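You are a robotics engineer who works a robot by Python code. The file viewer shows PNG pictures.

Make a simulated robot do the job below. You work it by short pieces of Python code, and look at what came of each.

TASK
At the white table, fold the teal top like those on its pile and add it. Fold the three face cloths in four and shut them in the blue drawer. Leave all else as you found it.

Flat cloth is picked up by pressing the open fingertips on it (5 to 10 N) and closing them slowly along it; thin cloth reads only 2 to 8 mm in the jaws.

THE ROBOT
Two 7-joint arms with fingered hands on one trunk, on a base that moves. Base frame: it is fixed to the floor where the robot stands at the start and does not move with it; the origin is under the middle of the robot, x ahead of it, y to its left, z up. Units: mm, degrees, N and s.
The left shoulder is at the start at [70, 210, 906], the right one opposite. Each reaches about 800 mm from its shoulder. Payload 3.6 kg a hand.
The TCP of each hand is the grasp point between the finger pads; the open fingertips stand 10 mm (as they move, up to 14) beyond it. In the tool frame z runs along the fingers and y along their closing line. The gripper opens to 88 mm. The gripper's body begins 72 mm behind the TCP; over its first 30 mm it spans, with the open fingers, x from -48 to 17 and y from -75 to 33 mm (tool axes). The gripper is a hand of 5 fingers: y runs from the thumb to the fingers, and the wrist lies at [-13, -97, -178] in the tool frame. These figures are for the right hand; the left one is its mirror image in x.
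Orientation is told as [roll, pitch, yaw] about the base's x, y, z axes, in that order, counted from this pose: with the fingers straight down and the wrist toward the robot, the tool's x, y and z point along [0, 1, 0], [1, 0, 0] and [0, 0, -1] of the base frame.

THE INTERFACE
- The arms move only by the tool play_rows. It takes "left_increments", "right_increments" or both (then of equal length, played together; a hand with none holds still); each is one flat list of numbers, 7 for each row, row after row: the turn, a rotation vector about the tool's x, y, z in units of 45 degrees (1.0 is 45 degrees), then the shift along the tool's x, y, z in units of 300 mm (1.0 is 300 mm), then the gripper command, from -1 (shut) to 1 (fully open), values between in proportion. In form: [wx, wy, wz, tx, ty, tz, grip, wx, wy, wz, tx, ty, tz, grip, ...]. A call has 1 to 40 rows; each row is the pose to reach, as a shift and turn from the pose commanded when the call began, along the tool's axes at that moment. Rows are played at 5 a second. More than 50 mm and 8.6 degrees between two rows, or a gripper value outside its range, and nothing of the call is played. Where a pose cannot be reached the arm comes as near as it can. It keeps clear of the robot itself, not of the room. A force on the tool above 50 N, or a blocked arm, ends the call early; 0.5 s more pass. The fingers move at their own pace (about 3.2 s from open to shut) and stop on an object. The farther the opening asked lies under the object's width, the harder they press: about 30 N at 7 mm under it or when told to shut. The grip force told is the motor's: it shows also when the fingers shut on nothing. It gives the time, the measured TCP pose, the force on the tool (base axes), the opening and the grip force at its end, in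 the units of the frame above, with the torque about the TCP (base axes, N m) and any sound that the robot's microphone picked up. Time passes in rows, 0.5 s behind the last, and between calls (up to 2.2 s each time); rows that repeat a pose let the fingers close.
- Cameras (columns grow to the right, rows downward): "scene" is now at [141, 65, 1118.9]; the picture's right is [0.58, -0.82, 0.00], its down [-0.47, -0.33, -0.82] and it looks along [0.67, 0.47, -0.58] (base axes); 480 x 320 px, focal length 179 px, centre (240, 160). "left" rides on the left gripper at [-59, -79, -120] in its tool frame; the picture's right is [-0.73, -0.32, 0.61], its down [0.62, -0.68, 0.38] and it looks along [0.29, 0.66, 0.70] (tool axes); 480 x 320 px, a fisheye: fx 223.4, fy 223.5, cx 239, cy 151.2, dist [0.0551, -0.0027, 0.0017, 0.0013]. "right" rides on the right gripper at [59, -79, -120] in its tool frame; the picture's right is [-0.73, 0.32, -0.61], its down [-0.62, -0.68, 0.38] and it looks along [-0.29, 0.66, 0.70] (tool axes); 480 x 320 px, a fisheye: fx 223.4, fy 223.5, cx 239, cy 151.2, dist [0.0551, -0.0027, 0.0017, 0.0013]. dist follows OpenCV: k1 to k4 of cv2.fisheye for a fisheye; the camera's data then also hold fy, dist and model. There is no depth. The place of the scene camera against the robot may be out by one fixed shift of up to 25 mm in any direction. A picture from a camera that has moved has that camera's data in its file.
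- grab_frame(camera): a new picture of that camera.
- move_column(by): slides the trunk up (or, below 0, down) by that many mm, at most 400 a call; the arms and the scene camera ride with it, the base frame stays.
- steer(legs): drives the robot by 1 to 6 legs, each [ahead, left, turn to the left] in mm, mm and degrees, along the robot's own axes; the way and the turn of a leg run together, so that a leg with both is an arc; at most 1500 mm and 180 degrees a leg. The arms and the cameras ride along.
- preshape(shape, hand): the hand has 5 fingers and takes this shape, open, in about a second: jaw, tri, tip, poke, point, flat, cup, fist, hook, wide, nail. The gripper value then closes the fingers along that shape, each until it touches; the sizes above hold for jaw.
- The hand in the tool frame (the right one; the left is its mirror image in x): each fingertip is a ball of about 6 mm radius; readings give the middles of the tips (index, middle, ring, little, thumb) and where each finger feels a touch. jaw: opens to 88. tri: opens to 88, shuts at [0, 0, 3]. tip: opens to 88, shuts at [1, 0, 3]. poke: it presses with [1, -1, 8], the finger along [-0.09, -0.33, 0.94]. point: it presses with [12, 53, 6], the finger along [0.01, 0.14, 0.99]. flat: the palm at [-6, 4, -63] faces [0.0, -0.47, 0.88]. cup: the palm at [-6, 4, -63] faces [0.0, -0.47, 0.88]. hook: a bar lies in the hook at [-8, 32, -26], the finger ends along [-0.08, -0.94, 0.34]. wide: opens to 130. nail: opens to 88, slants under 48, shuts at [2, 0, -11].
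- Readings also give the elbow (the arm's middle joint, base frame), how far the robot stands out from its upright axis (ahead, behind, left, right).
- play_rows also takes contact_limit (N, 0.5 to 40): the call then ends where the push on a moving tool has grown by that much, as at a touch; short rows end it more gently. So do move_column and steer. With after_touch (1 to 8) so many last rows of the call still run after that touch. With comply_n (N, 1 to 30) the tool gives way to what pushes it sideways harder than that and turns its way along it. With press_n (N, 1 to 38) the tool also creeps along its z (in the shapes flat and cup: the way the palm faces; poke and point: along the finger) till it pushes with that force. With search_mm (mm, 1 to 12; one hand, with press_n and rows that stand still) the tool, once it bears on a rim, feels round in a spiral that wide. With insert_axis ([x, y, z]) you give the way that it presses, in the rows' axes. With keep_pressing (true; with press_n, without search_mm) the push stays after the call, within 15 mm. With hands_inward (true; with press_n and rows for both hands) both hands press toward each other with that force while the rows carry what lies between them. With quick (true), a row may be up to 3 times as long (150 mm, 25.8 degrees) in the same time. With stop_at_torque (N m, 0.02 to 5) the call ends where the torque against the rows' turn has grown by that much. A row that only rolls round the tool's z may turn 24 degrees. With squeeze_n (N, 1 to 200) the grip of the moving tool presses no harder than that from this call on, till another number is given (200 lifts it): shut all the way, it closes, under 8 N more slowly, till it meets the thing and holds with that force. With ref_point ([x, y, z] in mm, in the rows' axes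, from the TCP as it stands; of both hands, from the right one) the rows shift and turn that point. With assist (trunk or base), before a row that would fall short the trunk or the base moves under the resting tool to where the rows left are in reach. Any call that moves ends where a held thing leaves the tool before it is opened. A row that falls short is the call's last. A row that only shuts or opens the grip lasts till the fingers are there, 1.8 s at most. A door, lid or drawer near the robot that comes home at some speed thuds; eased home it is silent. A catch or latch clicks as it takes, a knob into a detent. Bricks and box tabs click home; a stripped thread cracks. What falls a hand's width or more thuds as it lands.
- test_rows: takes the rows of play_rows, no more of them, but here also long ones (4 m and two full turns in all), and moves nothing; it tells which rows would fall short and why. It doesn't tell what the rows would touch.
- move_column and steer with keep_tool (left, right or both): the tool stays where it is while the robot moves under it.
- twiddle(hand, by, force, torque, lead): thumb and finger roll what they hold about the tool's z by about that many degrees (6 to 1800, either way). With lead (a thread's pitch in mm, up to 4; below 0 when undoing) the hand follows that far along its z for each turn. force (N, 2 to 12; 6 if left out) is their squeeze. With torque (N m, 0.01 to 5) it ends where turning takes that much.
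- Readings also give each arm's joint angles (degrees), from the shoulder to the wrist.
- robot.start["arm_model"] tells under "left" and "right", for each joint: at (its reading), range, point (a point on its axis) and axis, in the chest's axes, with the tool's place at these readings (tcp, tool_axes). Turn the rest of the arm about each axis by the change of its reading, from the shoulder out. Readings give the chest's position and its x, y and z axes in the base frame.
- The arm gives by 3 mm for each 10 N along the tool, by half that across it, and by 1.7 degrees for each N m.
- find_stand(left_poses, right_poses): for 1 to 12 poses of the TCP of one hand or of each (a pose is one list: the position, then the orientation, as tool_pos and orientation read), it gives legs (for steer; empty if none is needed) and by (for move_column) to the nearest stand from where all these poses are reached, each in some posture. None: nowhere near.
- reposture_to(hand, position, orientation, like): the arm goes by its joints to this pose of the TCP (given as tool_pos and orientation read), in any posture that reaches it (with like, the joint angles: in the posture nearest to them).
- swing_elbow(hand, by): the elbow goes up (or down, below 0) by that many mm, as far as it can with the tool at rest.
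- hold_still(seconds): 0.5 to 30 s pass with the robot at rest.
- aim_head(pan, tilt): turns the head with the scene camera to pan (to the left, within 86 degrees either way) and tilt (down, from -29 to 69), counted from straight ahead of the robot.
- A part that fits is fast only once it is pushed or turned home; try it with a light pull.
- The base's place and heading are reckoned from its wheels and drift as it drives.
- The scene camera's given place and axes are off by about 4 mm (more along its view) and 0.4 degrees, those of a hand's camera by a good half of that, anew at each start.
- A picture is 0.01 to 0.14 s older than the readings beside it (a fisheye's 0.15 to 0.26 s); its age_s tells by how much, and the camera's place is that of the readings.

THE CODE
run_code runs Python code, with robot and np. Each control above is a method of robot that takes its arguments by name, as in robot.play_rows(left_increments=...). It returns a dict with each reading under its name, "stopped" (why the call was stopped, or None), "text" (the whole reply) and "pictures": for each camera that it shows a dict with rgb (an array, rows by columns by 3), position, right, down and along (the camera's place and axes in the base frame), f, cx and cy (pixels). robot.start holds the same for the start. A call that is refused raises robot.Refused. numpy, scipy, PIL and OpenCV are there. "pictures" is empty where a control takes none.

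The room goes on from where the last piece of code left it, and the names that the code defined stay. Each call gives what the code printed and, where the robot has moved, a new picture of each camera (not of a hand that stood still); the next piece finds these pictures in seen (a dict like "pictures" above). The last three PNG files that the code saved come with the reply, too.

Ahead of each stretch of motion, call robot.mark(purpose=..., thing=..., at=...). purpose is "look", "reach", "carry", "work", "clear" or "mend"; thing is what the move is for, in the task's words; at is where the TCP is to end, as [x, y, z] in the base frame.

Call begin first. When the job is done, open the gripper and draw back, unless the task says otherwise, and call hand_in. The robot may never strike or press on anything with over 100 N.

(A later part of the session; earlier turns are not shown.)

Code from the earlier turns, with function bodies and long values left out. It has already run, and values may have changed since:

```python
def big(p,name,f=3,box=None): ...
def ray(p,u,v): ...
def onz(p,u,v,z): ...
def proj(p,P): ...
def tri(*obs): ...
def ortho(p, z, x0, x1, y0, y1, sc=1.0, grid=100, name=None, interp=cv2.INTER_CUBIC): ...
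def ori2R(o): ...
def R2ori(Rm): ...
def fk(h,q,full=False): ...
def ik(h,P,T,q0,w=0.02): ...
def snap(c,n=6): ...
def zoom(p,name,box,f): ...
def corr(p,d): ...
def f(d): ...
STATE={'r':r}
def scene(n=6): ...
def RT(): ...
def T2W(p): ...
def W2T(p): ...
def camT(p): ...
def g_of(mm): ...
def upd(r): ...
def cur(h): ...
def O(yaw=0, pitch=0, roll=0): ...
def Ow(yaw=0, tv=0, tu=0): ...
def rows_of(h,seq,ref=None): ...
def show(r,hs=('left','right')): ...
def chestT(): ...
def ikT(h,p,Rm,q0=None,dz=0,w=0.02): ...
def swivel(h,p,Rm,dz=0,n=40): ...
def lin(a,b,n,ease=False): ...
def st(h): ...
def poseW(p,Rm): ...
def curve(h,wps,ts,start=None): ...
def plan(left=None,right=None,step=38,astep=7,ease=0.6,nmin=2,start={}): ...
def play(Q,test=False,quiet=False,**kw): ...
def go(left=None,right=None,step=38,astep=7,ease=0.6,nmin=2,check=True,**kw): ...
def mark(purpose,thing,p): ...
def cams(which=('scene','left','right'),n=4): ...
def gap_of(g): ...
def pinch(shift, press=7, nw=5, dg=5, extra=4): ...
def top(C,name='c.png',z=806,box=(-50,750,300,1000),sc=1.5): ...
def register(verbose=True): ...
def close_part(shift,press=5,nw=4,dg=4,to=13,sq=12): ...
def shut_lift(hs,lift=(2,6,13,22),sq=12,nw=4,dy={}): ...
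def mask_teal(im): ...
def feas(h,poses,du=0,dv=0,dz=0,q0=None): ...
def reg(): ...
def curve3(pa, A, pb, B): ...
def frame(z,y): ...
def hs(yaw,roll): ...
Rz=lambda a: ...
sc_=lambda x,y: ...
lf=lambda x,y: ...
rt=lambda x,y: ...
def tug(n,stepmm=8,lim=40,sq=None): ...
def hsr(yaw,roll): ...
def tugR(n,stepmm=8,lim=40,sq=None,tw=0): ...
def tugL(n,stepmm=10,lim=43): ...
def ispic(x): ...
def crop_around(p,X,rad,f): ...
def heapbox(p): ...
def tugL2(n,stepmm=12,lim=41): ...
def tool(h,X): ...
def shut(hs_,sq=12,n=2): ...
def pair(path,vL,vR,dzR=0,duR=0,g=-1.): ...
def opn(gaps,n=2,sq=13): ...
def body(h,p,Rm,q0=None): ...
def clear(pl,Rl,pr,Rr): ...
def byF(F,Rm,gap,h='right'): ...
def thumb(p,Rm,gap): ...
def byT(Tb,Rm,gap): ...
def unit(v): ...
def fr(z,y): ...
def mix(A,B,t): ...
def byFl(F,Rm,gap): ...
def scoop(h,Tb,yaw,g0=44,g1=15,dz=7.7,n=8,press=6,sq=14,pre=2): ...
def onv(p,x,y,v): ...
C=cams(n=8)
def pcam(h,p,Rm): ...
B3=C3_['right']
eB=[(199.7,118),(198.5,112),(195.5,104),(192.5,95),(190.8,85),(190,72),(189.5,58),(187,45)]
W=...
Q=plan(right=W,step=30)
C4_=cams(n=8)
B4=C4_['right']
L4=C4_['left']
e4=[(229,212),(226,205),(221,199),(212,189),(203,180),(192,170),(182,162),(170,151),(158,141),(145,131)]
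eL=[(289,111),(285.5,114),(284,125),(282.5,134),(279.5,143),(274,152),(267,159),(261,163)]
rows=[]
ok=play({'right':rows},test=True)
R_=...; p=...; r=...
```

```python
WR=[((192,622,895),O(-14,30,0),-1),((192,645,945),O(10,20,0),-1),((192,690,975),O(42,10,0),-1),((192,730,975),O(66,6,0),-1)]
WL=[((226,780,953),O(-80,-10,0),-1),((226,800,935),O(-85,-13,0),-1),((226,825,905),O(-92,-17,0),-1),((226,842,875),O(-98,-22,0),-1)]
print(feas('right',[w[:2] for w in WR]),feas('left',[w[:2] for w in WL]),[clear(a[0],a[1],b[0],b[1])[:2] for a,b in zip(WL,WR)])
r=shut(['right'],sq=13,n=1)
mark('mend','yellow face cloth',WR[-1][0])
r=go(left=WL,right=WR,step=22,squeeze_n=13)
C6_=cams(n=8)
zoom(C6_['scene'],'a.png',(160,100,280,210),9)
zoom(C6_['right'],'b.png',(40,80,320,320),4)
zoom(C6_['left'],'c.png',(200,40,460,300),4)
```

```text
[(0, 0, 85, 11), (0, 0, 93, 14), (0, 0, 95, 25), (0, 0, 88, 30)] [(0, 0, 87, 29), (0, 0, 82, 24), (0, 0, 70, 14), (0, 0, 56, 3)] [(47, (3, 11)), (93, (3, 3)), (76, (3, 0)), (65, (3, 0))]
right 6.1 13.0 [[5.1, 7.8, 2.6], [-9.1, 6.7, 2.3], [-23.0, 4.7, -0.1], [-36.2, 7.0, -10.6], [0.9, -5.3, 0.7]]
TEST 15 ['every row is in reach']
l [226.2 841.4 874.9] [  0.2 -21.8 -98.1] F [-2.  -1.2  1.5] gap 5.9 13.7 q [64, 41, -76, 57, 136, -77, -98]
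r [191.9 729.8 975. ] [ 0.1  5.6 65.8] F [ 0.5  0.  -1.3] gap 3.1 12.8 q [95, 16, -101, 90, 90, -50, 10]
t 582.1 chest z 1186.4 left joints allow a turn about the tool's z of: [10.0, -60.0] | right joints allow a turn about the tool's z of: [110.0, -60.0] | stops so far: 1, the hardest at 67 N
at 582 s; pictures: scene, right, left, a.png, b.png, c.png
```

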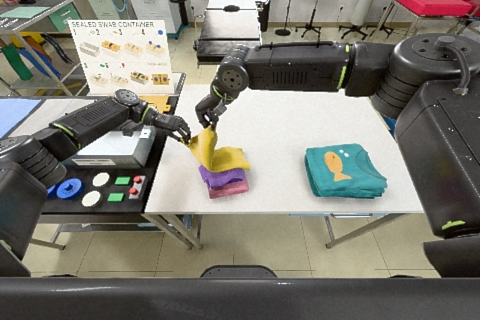

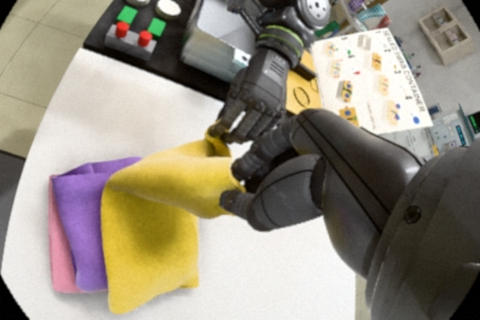

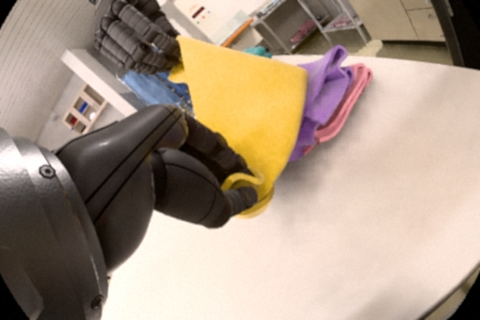

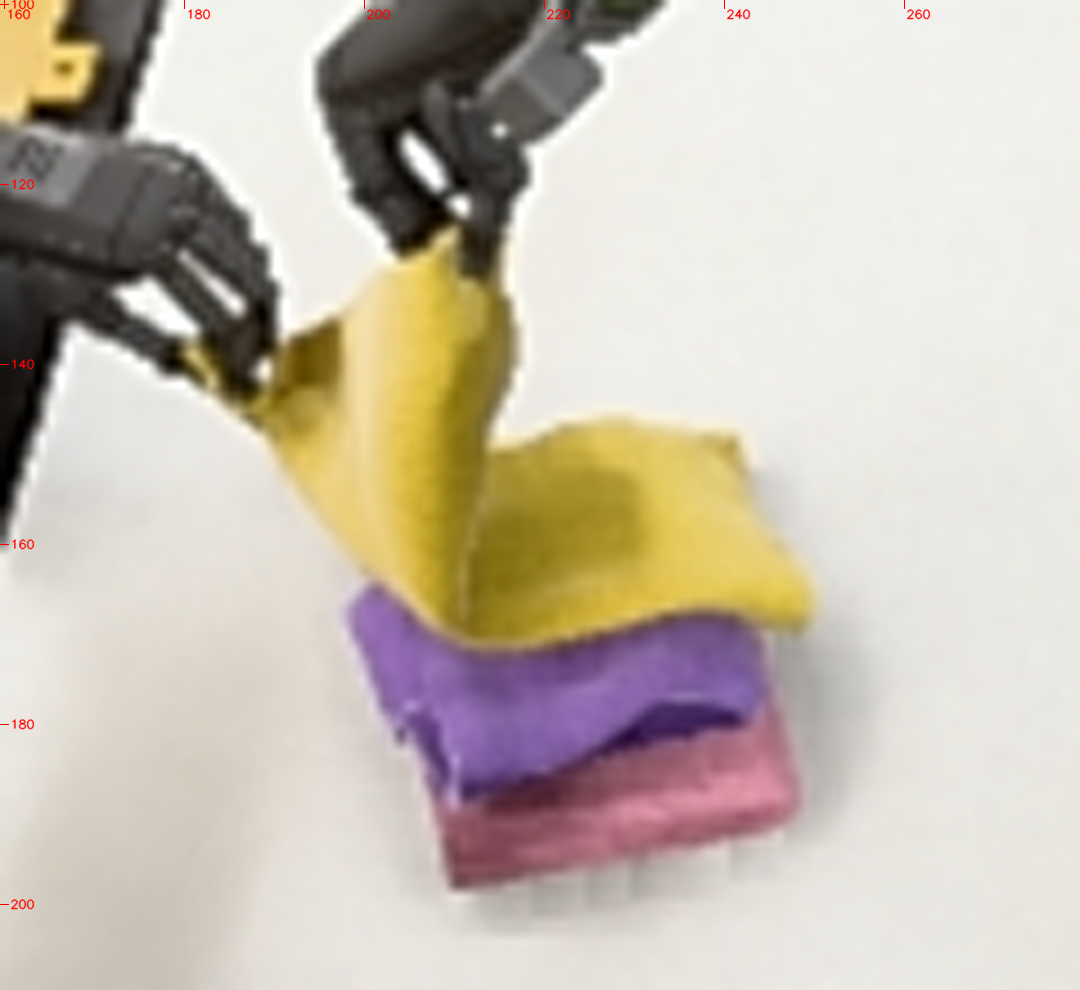

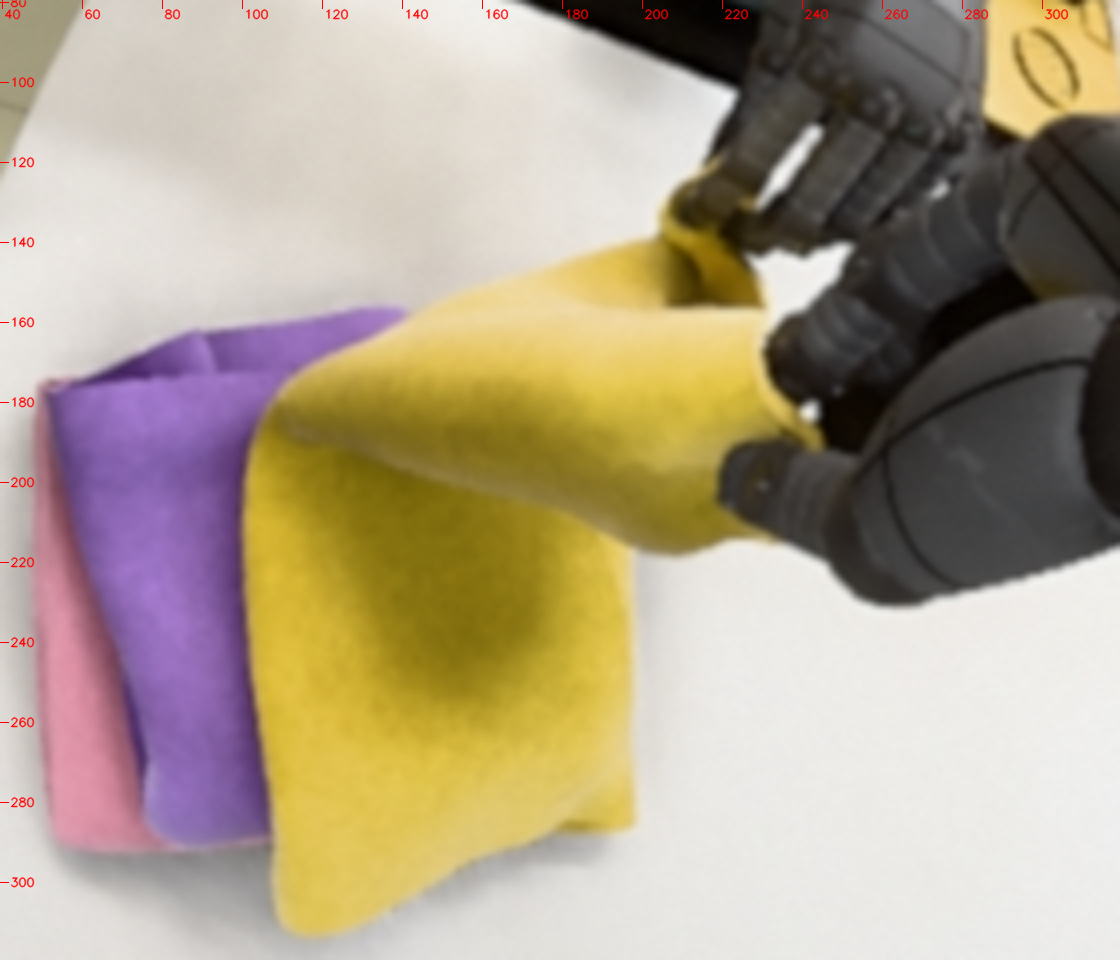

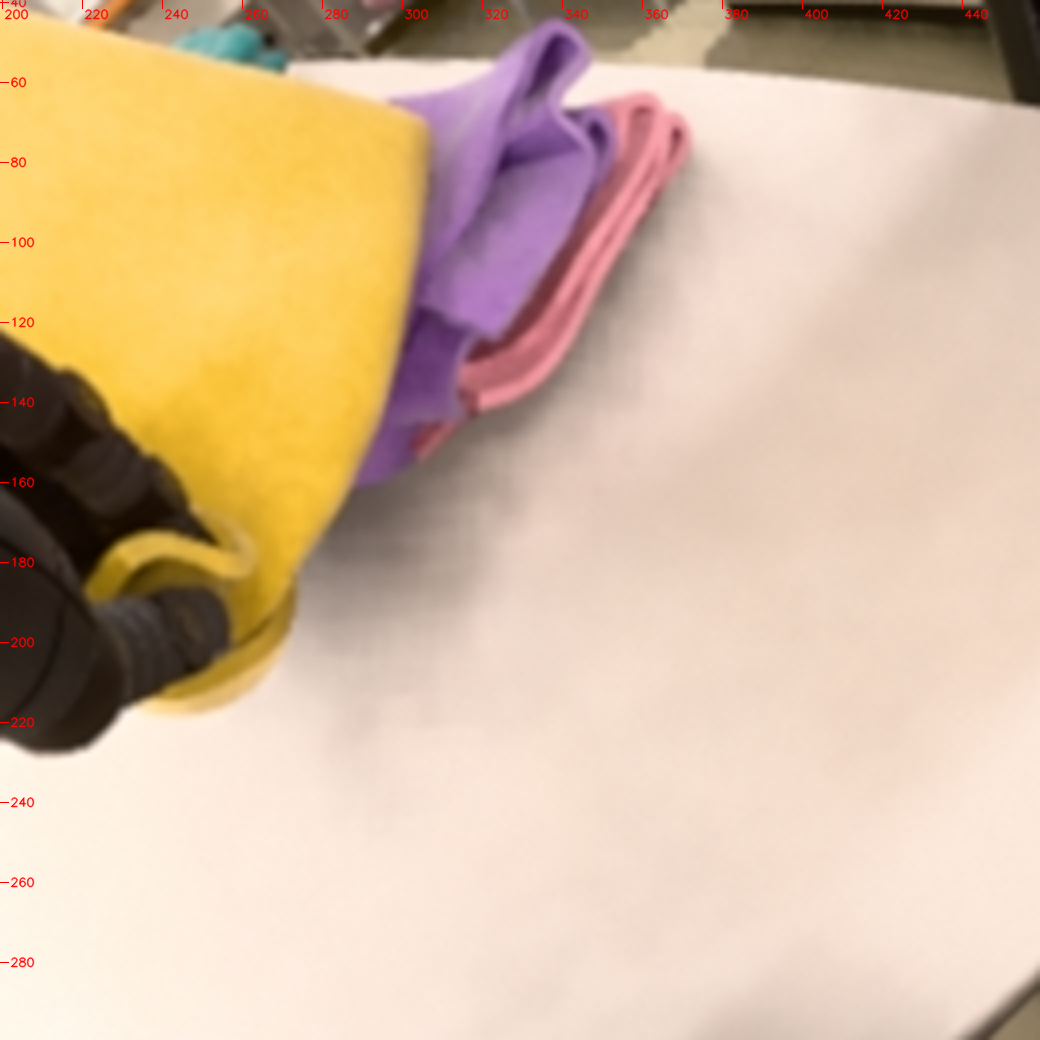

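```python
S6=C6_['scene'];B6=C6_['right'];L6=C6_['left']
print('pink near left',onz(S6,210,197.5,803),tri((S6,209.5,196),(B6,49.5,175)))
print('pink near right',onz(S6,247.5,190,803),tri((S6,247.5,189),(B6,53,290)))
print('tube right',tri((S6,249,168),(B6,112,311)))
print('far right corner',tri((S6,241,148),(B6,197,285)))
print('kink',tri((S6,211,170),(B6,105,184)))
print('purple far left',tri((S6,200,165),(B6,137,157)))
print(STATE['r']['right_fingertips'],STATE['r']['left_fingertips'])
zoom(L6,'a.png',(80,0,320,200),5)
zoom(B6,'b.png',(190,110,270,230),9)
```

```text
pink near left [ 45.5 740.6 803. ] (array([ 43.8, 739.8, 819. ]), [0.1, 0.1])
pink near right [ 73.7 616.2 803. ] (array([ 71.8, 615.7, 815.7]), [1.1, 1.1])
tube right (array([137.1, 610.1, 844.1]), [1.7, 1.7])
far right corner (array([246.6, 638.2, 815.9]), [1.1, 1.1])
kink (array([111.2, 736.2, 869.4]), [0.9, 0.9])
purple far left (array([138.3, 777.2, 857.1]), [0.6, 0.6])
[[6.0, 7.3, 2.6], [-7.8, 5.4, 1.7], [-22.7, 2.1, -0.1], [-35.2, 2.8, -10.0], [2.3, -4.4, 0.9]] [[-4.8, 10.6, 3.2], [8.2, 7.0, 2.2], [22.2, 3.8, 1.9], [36.3, 5.6, -9.5], [-1.6, -2.6, 1.2]]
at 582 s; pictures: a.png, b.png
```

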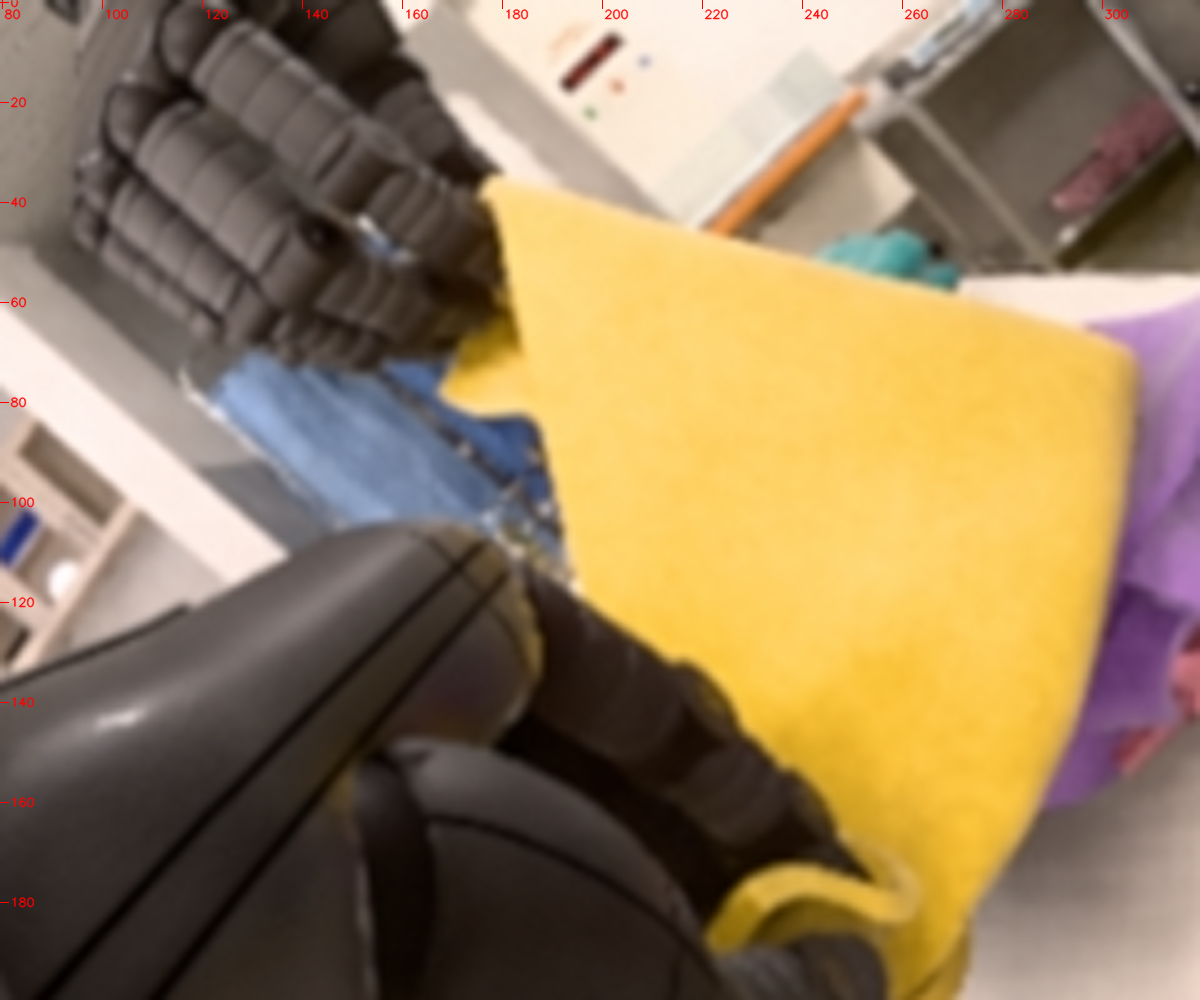

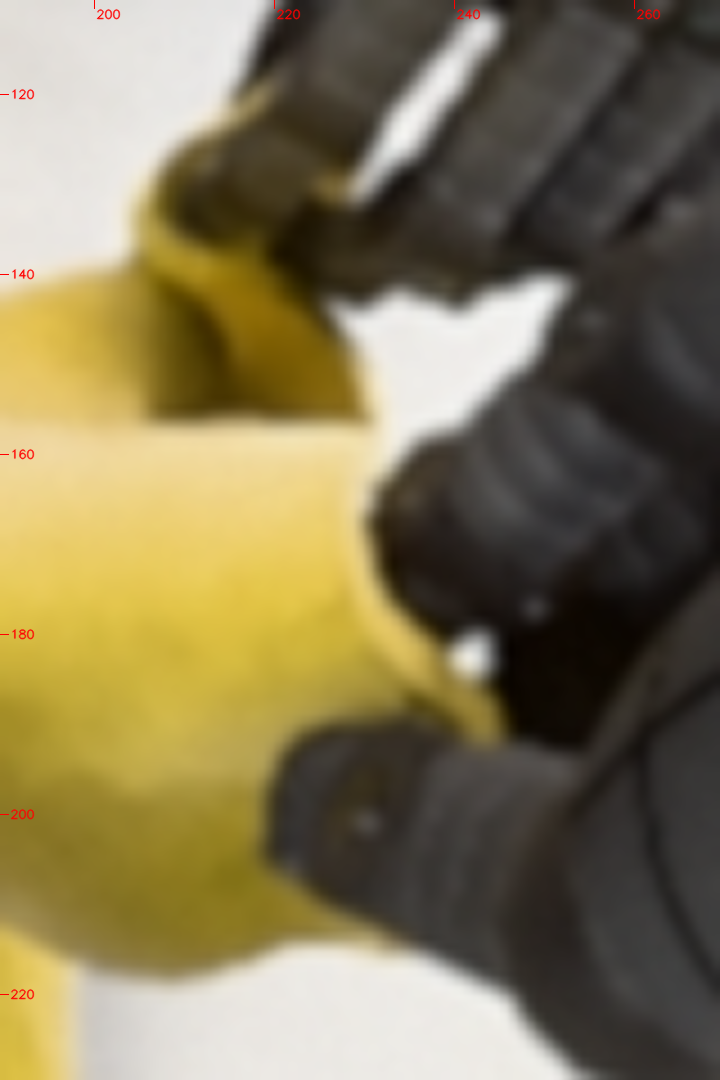

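```python
S0=C['scene']
print('box near right top',tri((S0,142,152.5),(C['right'],188.5,56)),[onz(S0,142,152.5,z) for z in (870,890)],'far right top',[onz(S0,148.5,117,z) for z in (870,890)],'bottom',onz(S0,143,168,800),onz(S0,155,135,800))
for pl,Rl,pr,Rr in [((200,855,850),O(-92,-14,0),(182,765,960),O(80,4,0)),((188,858,826),O(-90,-12,0),(172,790,935),O(90,4,0)),((188,858,826),O(-90,-12,0),(168,805,915),O(95,0,0)),((188,858,826),O(-90,-12,0),(160,800,915),O(95,-15,0))]:
    print(clear(pl,Rl,pr,Rr)[:4],feas('left',[(pl,Rl)]),feas('right',[(pr,Rr)]),(np.array(pl)+Rl@[13,-97,-178]).round())
print(feas('right',[((168,830,880),O(100,12,0)),((167,852,828),O(100,22,0)),((167,880,840),O(100,22,0))]),feas('right',[((168,830,880),O(100,12,0)),((167,852,828),O(100,22,0)),((167,880,840),O(100,22,0))],du=30,dv=40))
```

```text
box near right top (array([178.7, 989.7, 835.8]), [21.2, 21.2]) [array([179. , 978.6, 870. ]), array([163.9, 964.7, 890. ])] far right top [array([ 357.9, 1010.3,  870. ]), array([335.4, 995.2, 890. ])] bottom [ 160.3 1000.2  800. ] [ 325.5 1002.2  800. ]
(42, (3, 0), 0, 0) [(0, 0, 72, 17)] [(0, 0, 82, 30)] [218. 992. 999.]
(26, (6, 1), 0, 0) [(0, 0, 75, 21)] [(0, 0, 75, 27)] [201. 990. 980.]
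(5, (6, 1), 0, 0) [(0, 0, 75, 21)] [(0, 0, 71, 26)] [201. 990. 980.]
(17, (6, 1), 0, 0) [(0, 0, 75, 21)] [(0, 0, 78, 34)] [201. 990. 980.]
[(0, 0, 53, 12), (10, 3, 39, 2), (21, 6, 42, 2)] [(0, 0, 73, 23), (0, 0, 56, 9), (0, 0, 48, 3)]
at 582 s; pictures: none, as the robot has not moved
```

```python
WL=[((208,852,850),O(-94,-17,0),-1),((190,858,825),O(-90,-14,0),-1)]
WR=[((180,760,958),O(80,4,0),-1),((170,784,936),O(92,2,0),-1)]
print([clear(a[0],a[1],b[0],b[1])[:2] for a,b in zip(WL,WR)])
mark('mend','yellow face cloth',WL[-1][0])
r=go(left=WL,right=WR,step=16,squeeze_n=13)
C7_=cams(n=8)
zoom(C7_['scene'],'a.png',(160,100,280,210),9)
zoom(C7_['right'],'b.png',(40,80,320,320),4)
zoom(C7_['left'],'c.png',(140,20,400,280),4)
```

```text
[(47, (3, 0)), (34, (3, 0))]
TEST 5 ['every row is in reach']
l [190.  857.  825.1] [ -0.1 -14.2 -89.9] F [-0.8 -1.   0.8] gap 5.9 13.3 q [60, 51, -82, 74, 131, -59, -91]
r [169.7 783.4 935.8] [ 0.1  2.3 92.4] F [ 1.  -0.1 -1.6] gap 2.5 13.4 q [85, 7, -96, 77, 102, -51, -28]
t 583.7 chest z 1185.7 left joints allow a turn about the tool's z of: [40.0, -40.0] | right joints allow a turn about the tool's z of: [120.0, -40.0] | stops so far: 1, the hardest at 67 N
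at 584 s; pictures: scene, right, left, a.png, b.png, c.png
```

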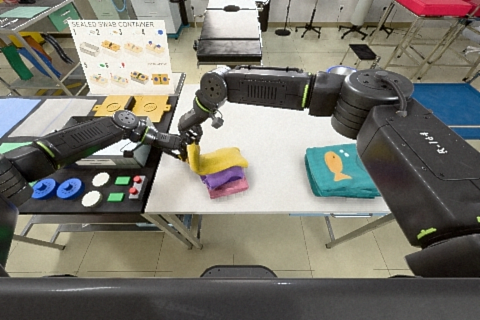

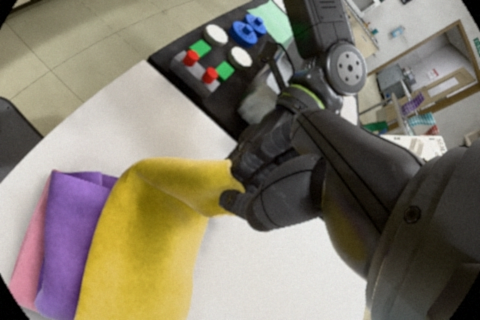

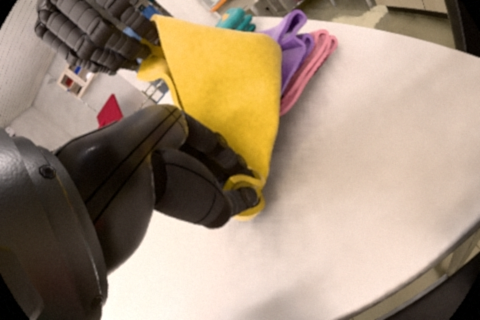

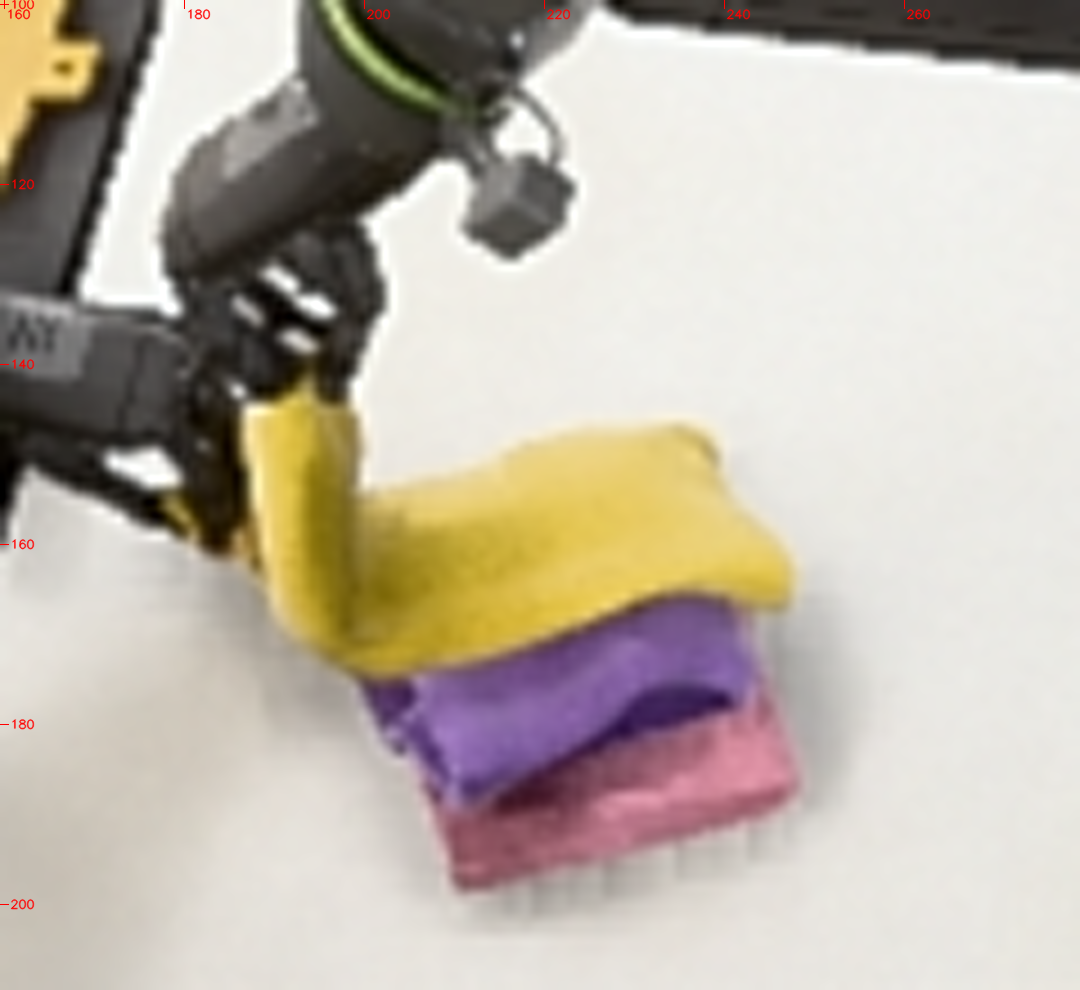

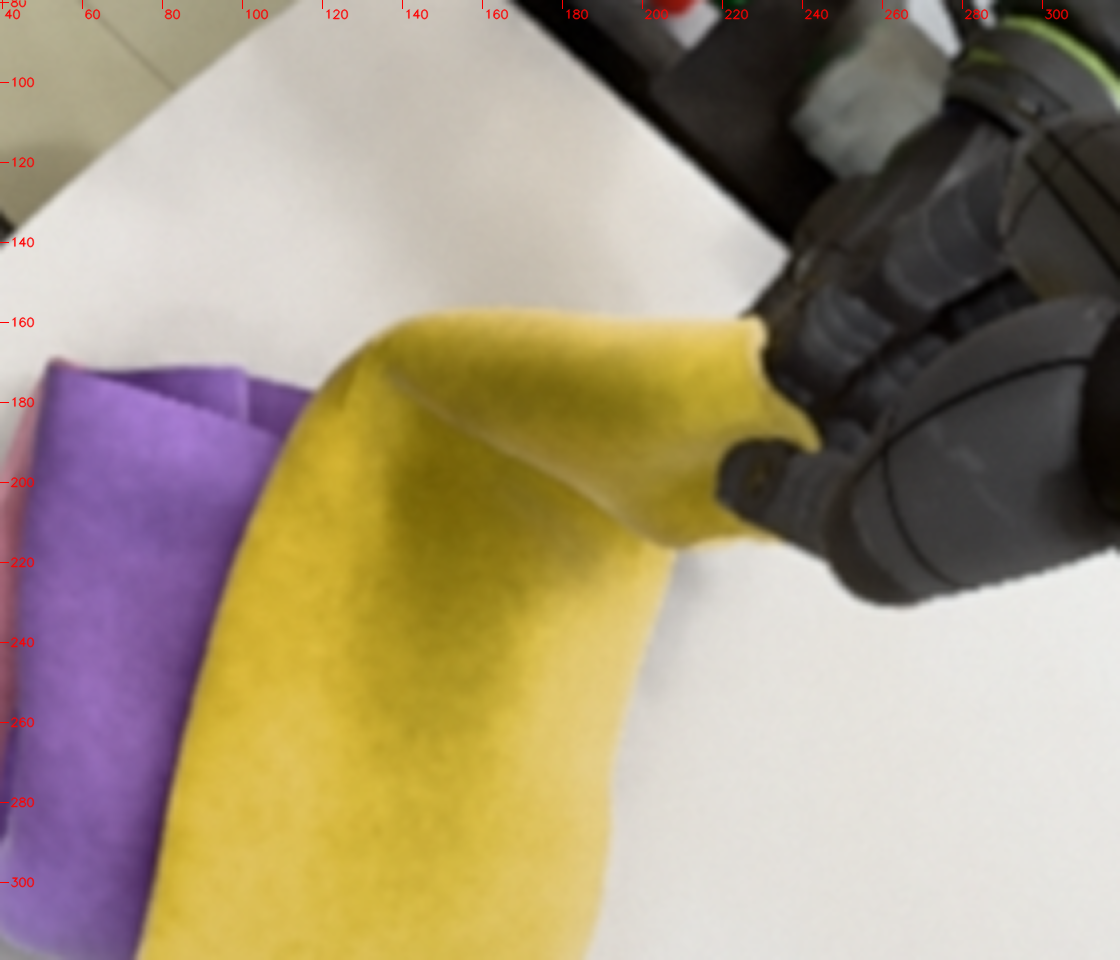

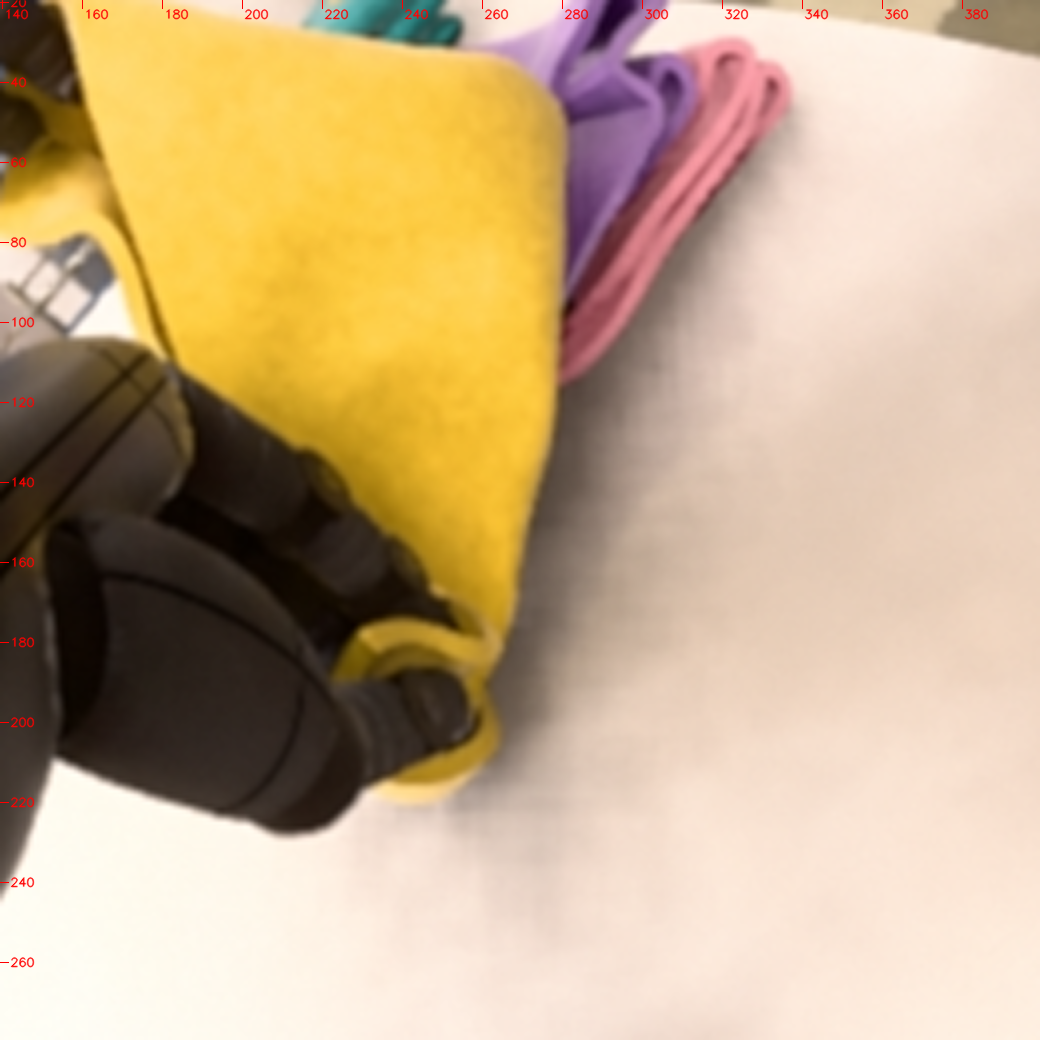

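```python
for yw,pt,p in [(-110,-12,(194,860,824)),(-125,-10,(197,862,824)),(-135,-8,(197,862,824)),(-150,-5,(197,862,824)),(-135,-20,(197,862,824))]:
    print(yw,pt,feas('left',[(p,O(yw,pt,0))]),feas('left',[(p,O(yw,pt,0))],du=40,dv=40),clear(p,O(yw,pt,0),*cur('right'))[:2])
S7=C7_['scene'];B7=C7_['right'];L7=C7_['left']
print('pink',onz(S7,210,197.5,803),onz(S7,248,187.5,803))
print('tube kink',tri((S7,195,172),(B7,138,163),(L7,275,42)))
print('fold end',tri((S7,187,144),(B7,229,159),(L7,154,15)))
print('tube right',onz(S7,246.5,165,843),'far right',onz(S7,238,149,816))
```

```text
-110 -12 [(0, 0, 57, 2)] [(0, 0, 75, 11)] (33, (6, 1))
-125 -10 [(2, 1, 49, 2)] [(0, 0, 67, 2)] (29, (7, 1))
-135 -8 [(5, 3, 51, 2)] [(0, 0, 64, 2)] (21, (7, 1))
-150 -5 [(8, 4, 53, 2)] [(0, 0, 62, 2)] (10, (7, 1))
-135 -20 [(20, 11, 54, 2)] [(8, 5, 59, 2)] (37, (4, 1))
pink [ 45.1 740.7 803. ] [ 82.7 614.6 803. ]
tube kink (array([105.1, 786.1, 865.4]), [0.6, 1.9, 1.6])
fold end (array([153.4, 799.8, 943.9]), [2.9, 2.5, 1.3])
tube right [148.5 620.2 843. ] far right [240.1 651.  816. ]
at 584 s; pictures: none, as the robot has not moved
```

```python
for du,dv in ((40,40),(45,55),(50,70)):
    print(du,dv,feas('right',[((168,830,880),O(100,12,0)),((160,856,828),O(105,22,0)),((155,885,840),O(105,22,0)),((128,878,812),O(105,10,0)),((190,640,885),O(105,-38,0))],du=du,dv=dv),feas('left',[((197,862,824),O(-128,-10,0)),((225,895,880),O(-110,-10,0))],du=du,dv=dv))
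mark('mend','yellow face cloth',cur('left')[0])
r=upd(robot.steer(legs=[[48,50,0]],keep_tool='both'));show(r,('left','right'));print(r['stopped'],chestT()[0])
```

```text
40 40 [(0, 0, 76, 23), (0, 0, 60, 9), (0, 0, 53, 4), (0, 0, 68, 14), (0, 0, 76, 12)] [(0, 0, 65, 2), (0, 0, 71, 7)]
45 55 [(0, 0, 80, 26), (0, 0, 65, 13), (0, 0, 60, 8), (0, 0, 73, 17), (0, 0, 78, 11)] [(0, 0, 68, 2), (0, 0, 74, 7)]
50 70 [(0, 0, 84, 28), (0, 0, 71, 16), (0, 0, 66, 11), (0, 0, 77, 20), (0, 0, 79, 10)] [(0, 0, 70, 2), (0, 0, 76, 8)]
l [189.1 856.9 825.2] [ -0.1 -14.2 -89.9] F [-1.3 -0.2  1.6] gap 5.9 13.1 q [58, 54, -84, 91, 125, -48, -81]
r [168.8 783.3 935.6] [ 0.1  2.3 92.2] F [ 0.9  0.1 -1.1] gap 2.5 13.0 q [87, 19, -98, 98, 96, -48, -18]
t 586.1 chest z 1185.7 stops so far: 1, the hardest at 67 N
None [-267.3  699.9 1185.7]
at 586 s; pictures: scene
```

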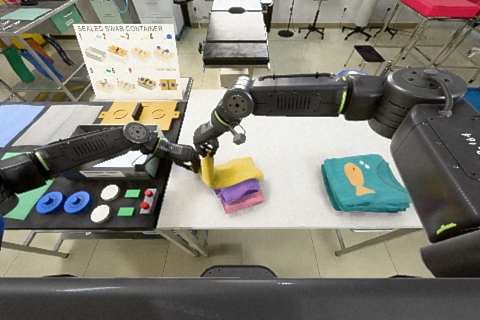

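```python
reg();print(cur('left')[0],cur('right')[0])
pl=cur('left')[0]
WL=[(pl+[6,5,-2],O(-128,-11,0),-1)]
mark('mend','yellow face cloth',WL[-1][0])
r=go(left=WL,step=16,squeeze_n=13)
C8_=cams(n=8)
zoom(C8_['scene'],'a.png',(170,110,290,220),9)
zoom(C8_['left'],'c.png',(140,20,400,280),4)
```

```text
{'front': (35, np.float64(1.8)), 'back': (6, np.float64(0.8)), 'left': (32, np.float64(5.2)), 'right': (0, None)}
shift [3.6 1.2] 0.61
chest [-263.5  701.6 1185.7]
[194.6 853.7 825.2] [173.5 780.3 935.6]
TEST 6 ['every row is in reach']
l [200.5 858.2 823.5] [  -0.1  -10.9 -127.9] F [-0.6 -1.   1.6] gap 5.9 13.3 q [69, 38, -94, 69, 129, -79, -109]
t 587.9 chest z 1185.5 left joints allow a turn about the tool's z of: [30.0, -70.0] | stops so far: 1, the hardest at 67 N
at 588 s; pictures: scene, left, a.png, c.png
```

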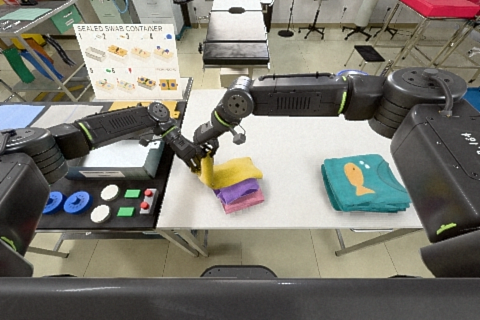

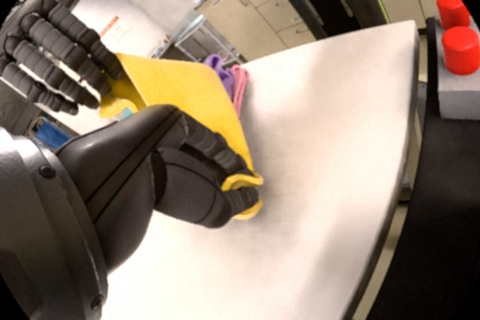

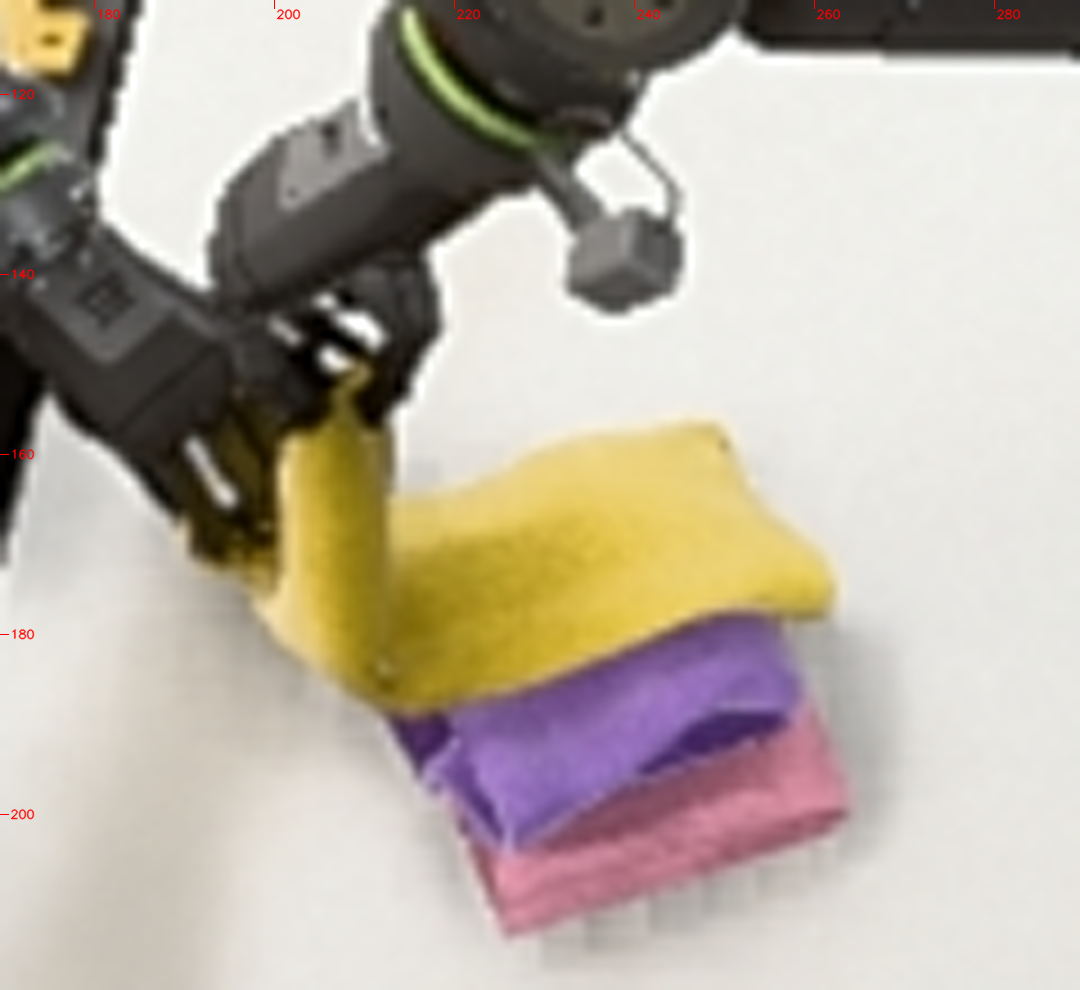

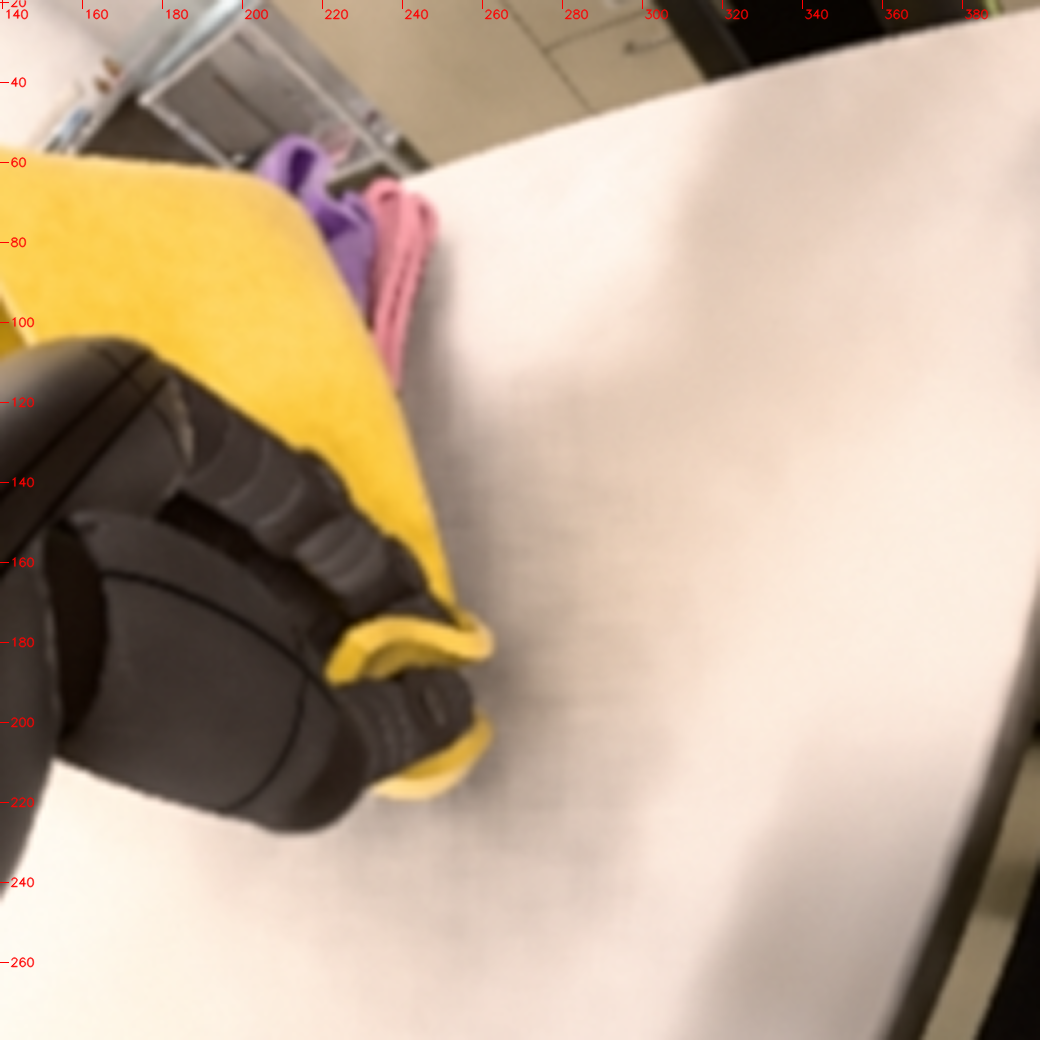

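```python
pl,Rl=cur('left')
y=Rl[:,1]
WL=[(pl-y*7+[0,0,1],Rl,g_of(20)),(pl-y*14+[6,10,12],Rl,g_of(30)),(pl+[25,55,55],O(-115,-8,0),g_of(34)),((200,980,945),O(-92,-5,0),g_of(40))]
print(feas('left',[w[:2] for w in WL]),[clear(w[0],w[1],*cur('right'))[0] for w in WL])
mark('clear','yellow face cloth',WL[-1][0])
r=opn({'left':16},n=1)
r=go(left=WL,step=20)
C9_=cams(n=8)
zoom(C9_['scene'],'a.png',(170,110,290,220),9)
zoom(C9_['left'],'c.png',(200,0,440,200),5)
```

```text
[(0, 0, 66, 2), (0, 0, 63, 2), (0, 0, 73, 8), (0, 0, 92, 16)] [36, 43, 58, 109]
left 16.4 [[-4.5, 13.9, 3.3], [8.9, 14.0, 3.2], [22.8, 14.4, -0.6], [35.5, 16.1, -10.5], [0.0, -14.7, 2.6]]
TEST 10 ['every row is in reach']
l [199.7 980.8 944.7] [  0.2  -5.4 -92. ] F [-0.1  0.1 -0.8] gap 38.9 0.1 q [88, 69, -101, 93, 132, -65, -82]
t 591.5 chest z 1186.1 left joints allow a turn about the tool's z of: [40.0, -200.0] | stops so far: 1, the hardest at 67 N
at 592 s; pictures: scene, left, a.png, c.png
```

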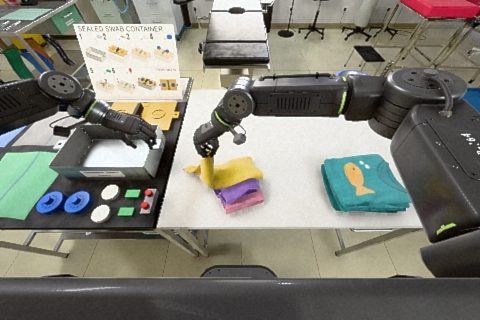

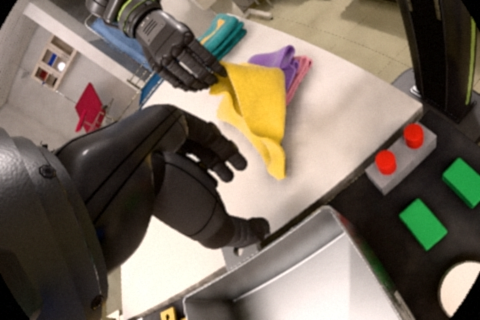

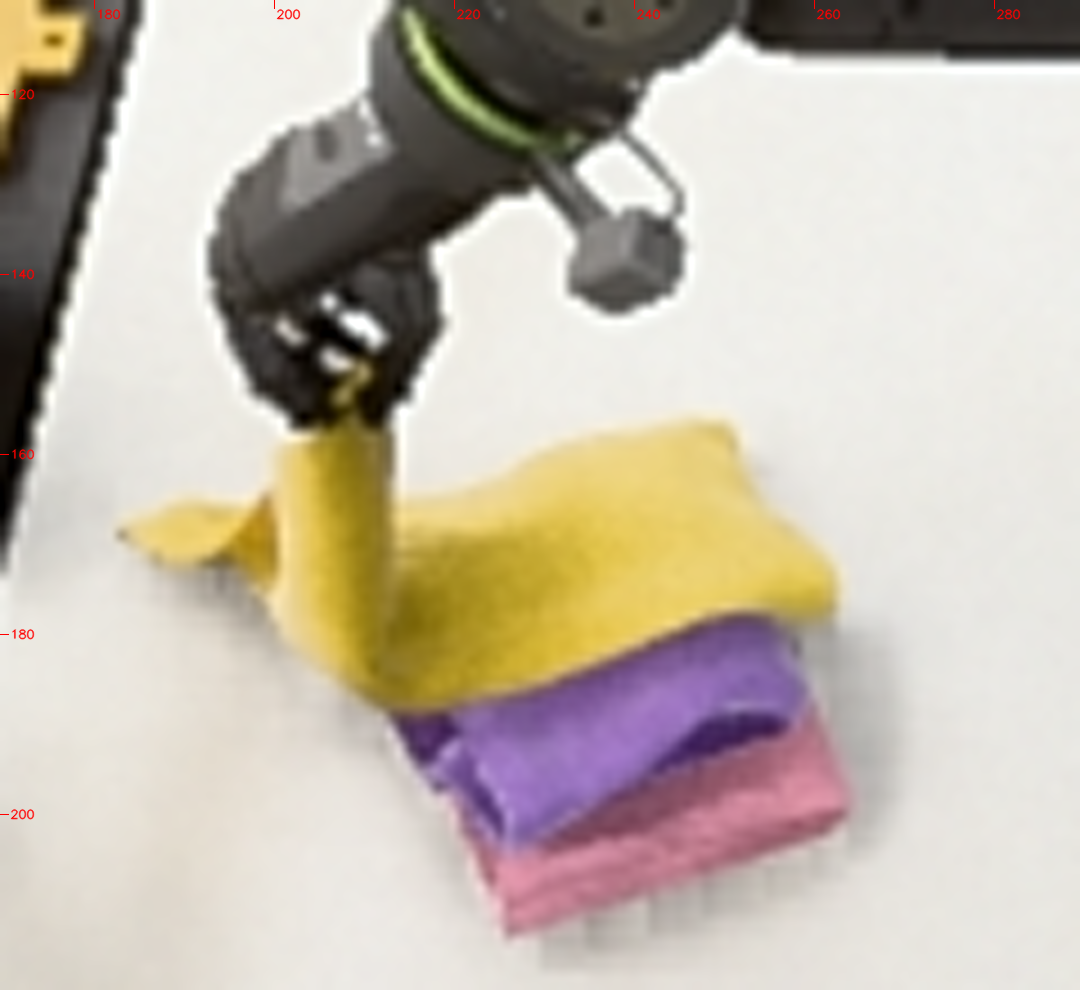

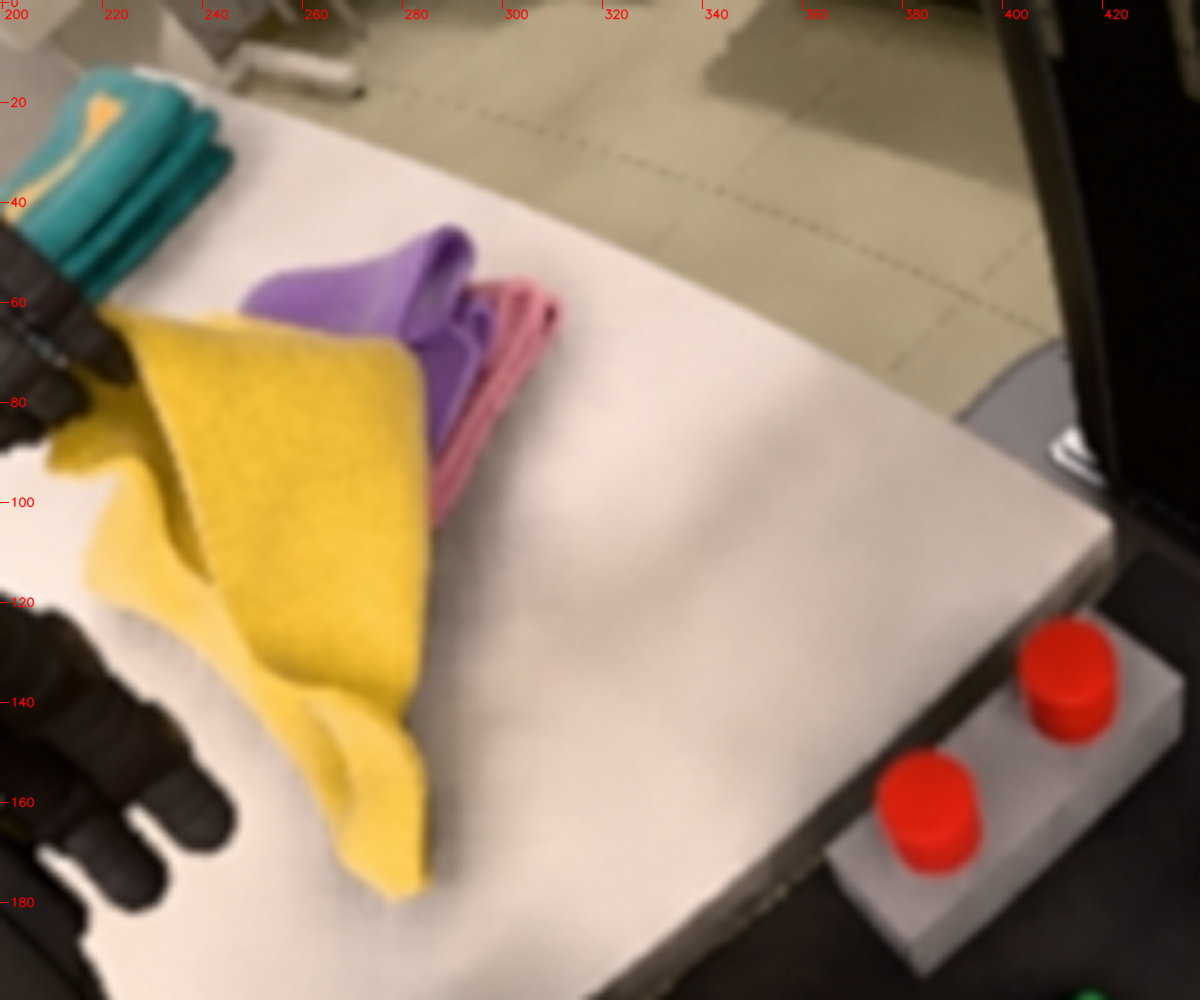

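```python
C9_=cams(n=16)
zoom(C9_['left'],'a.png',(200,55,305,190),9)
zoom(C9_['scene'],'b.png',(175,150,220,190),22)
L9=C9_['left'];S9=C9_['scene']
print('corner',tri((L9,280,178),(S9,183,168.5)),onz(L9,280,178,803))
for px in [(268,170),(262,155),(250,140),(235,125),(217,115)]: print(px,onz(L9,*px,805),onz(L9,*px,830))
print(tri((L9,283,150),(S9,190,172)),tri((L9,262,139),(S9,197,168)))
```

```text
corner (array([204.8, 893.2, 814.9]), [2.3, 2.3]) [210.2 882.9 803. ]
(268, 170) [219.5 858.3 805. ] [211.9 879.7 830. ]
(262, 155) [216.1 826.  805. ] [208.8 850.6 830. ]
(250, 140) [221.5 778.5 805. ] [213.7 807.8 830. ]
(235, 125) [233.6 713.2 805. ] [224.6 749.  830. ]
(217, 115) [261.5 633.7 805. ] [249.7 677.4 830. ]
(array([181.3, 863.4, 823.6]), [0.9, 0.9]) (array([191.8, 836.6, 838.9]), [2.4, 2.4])
at 592 s; pictures: a.png, b.png
```

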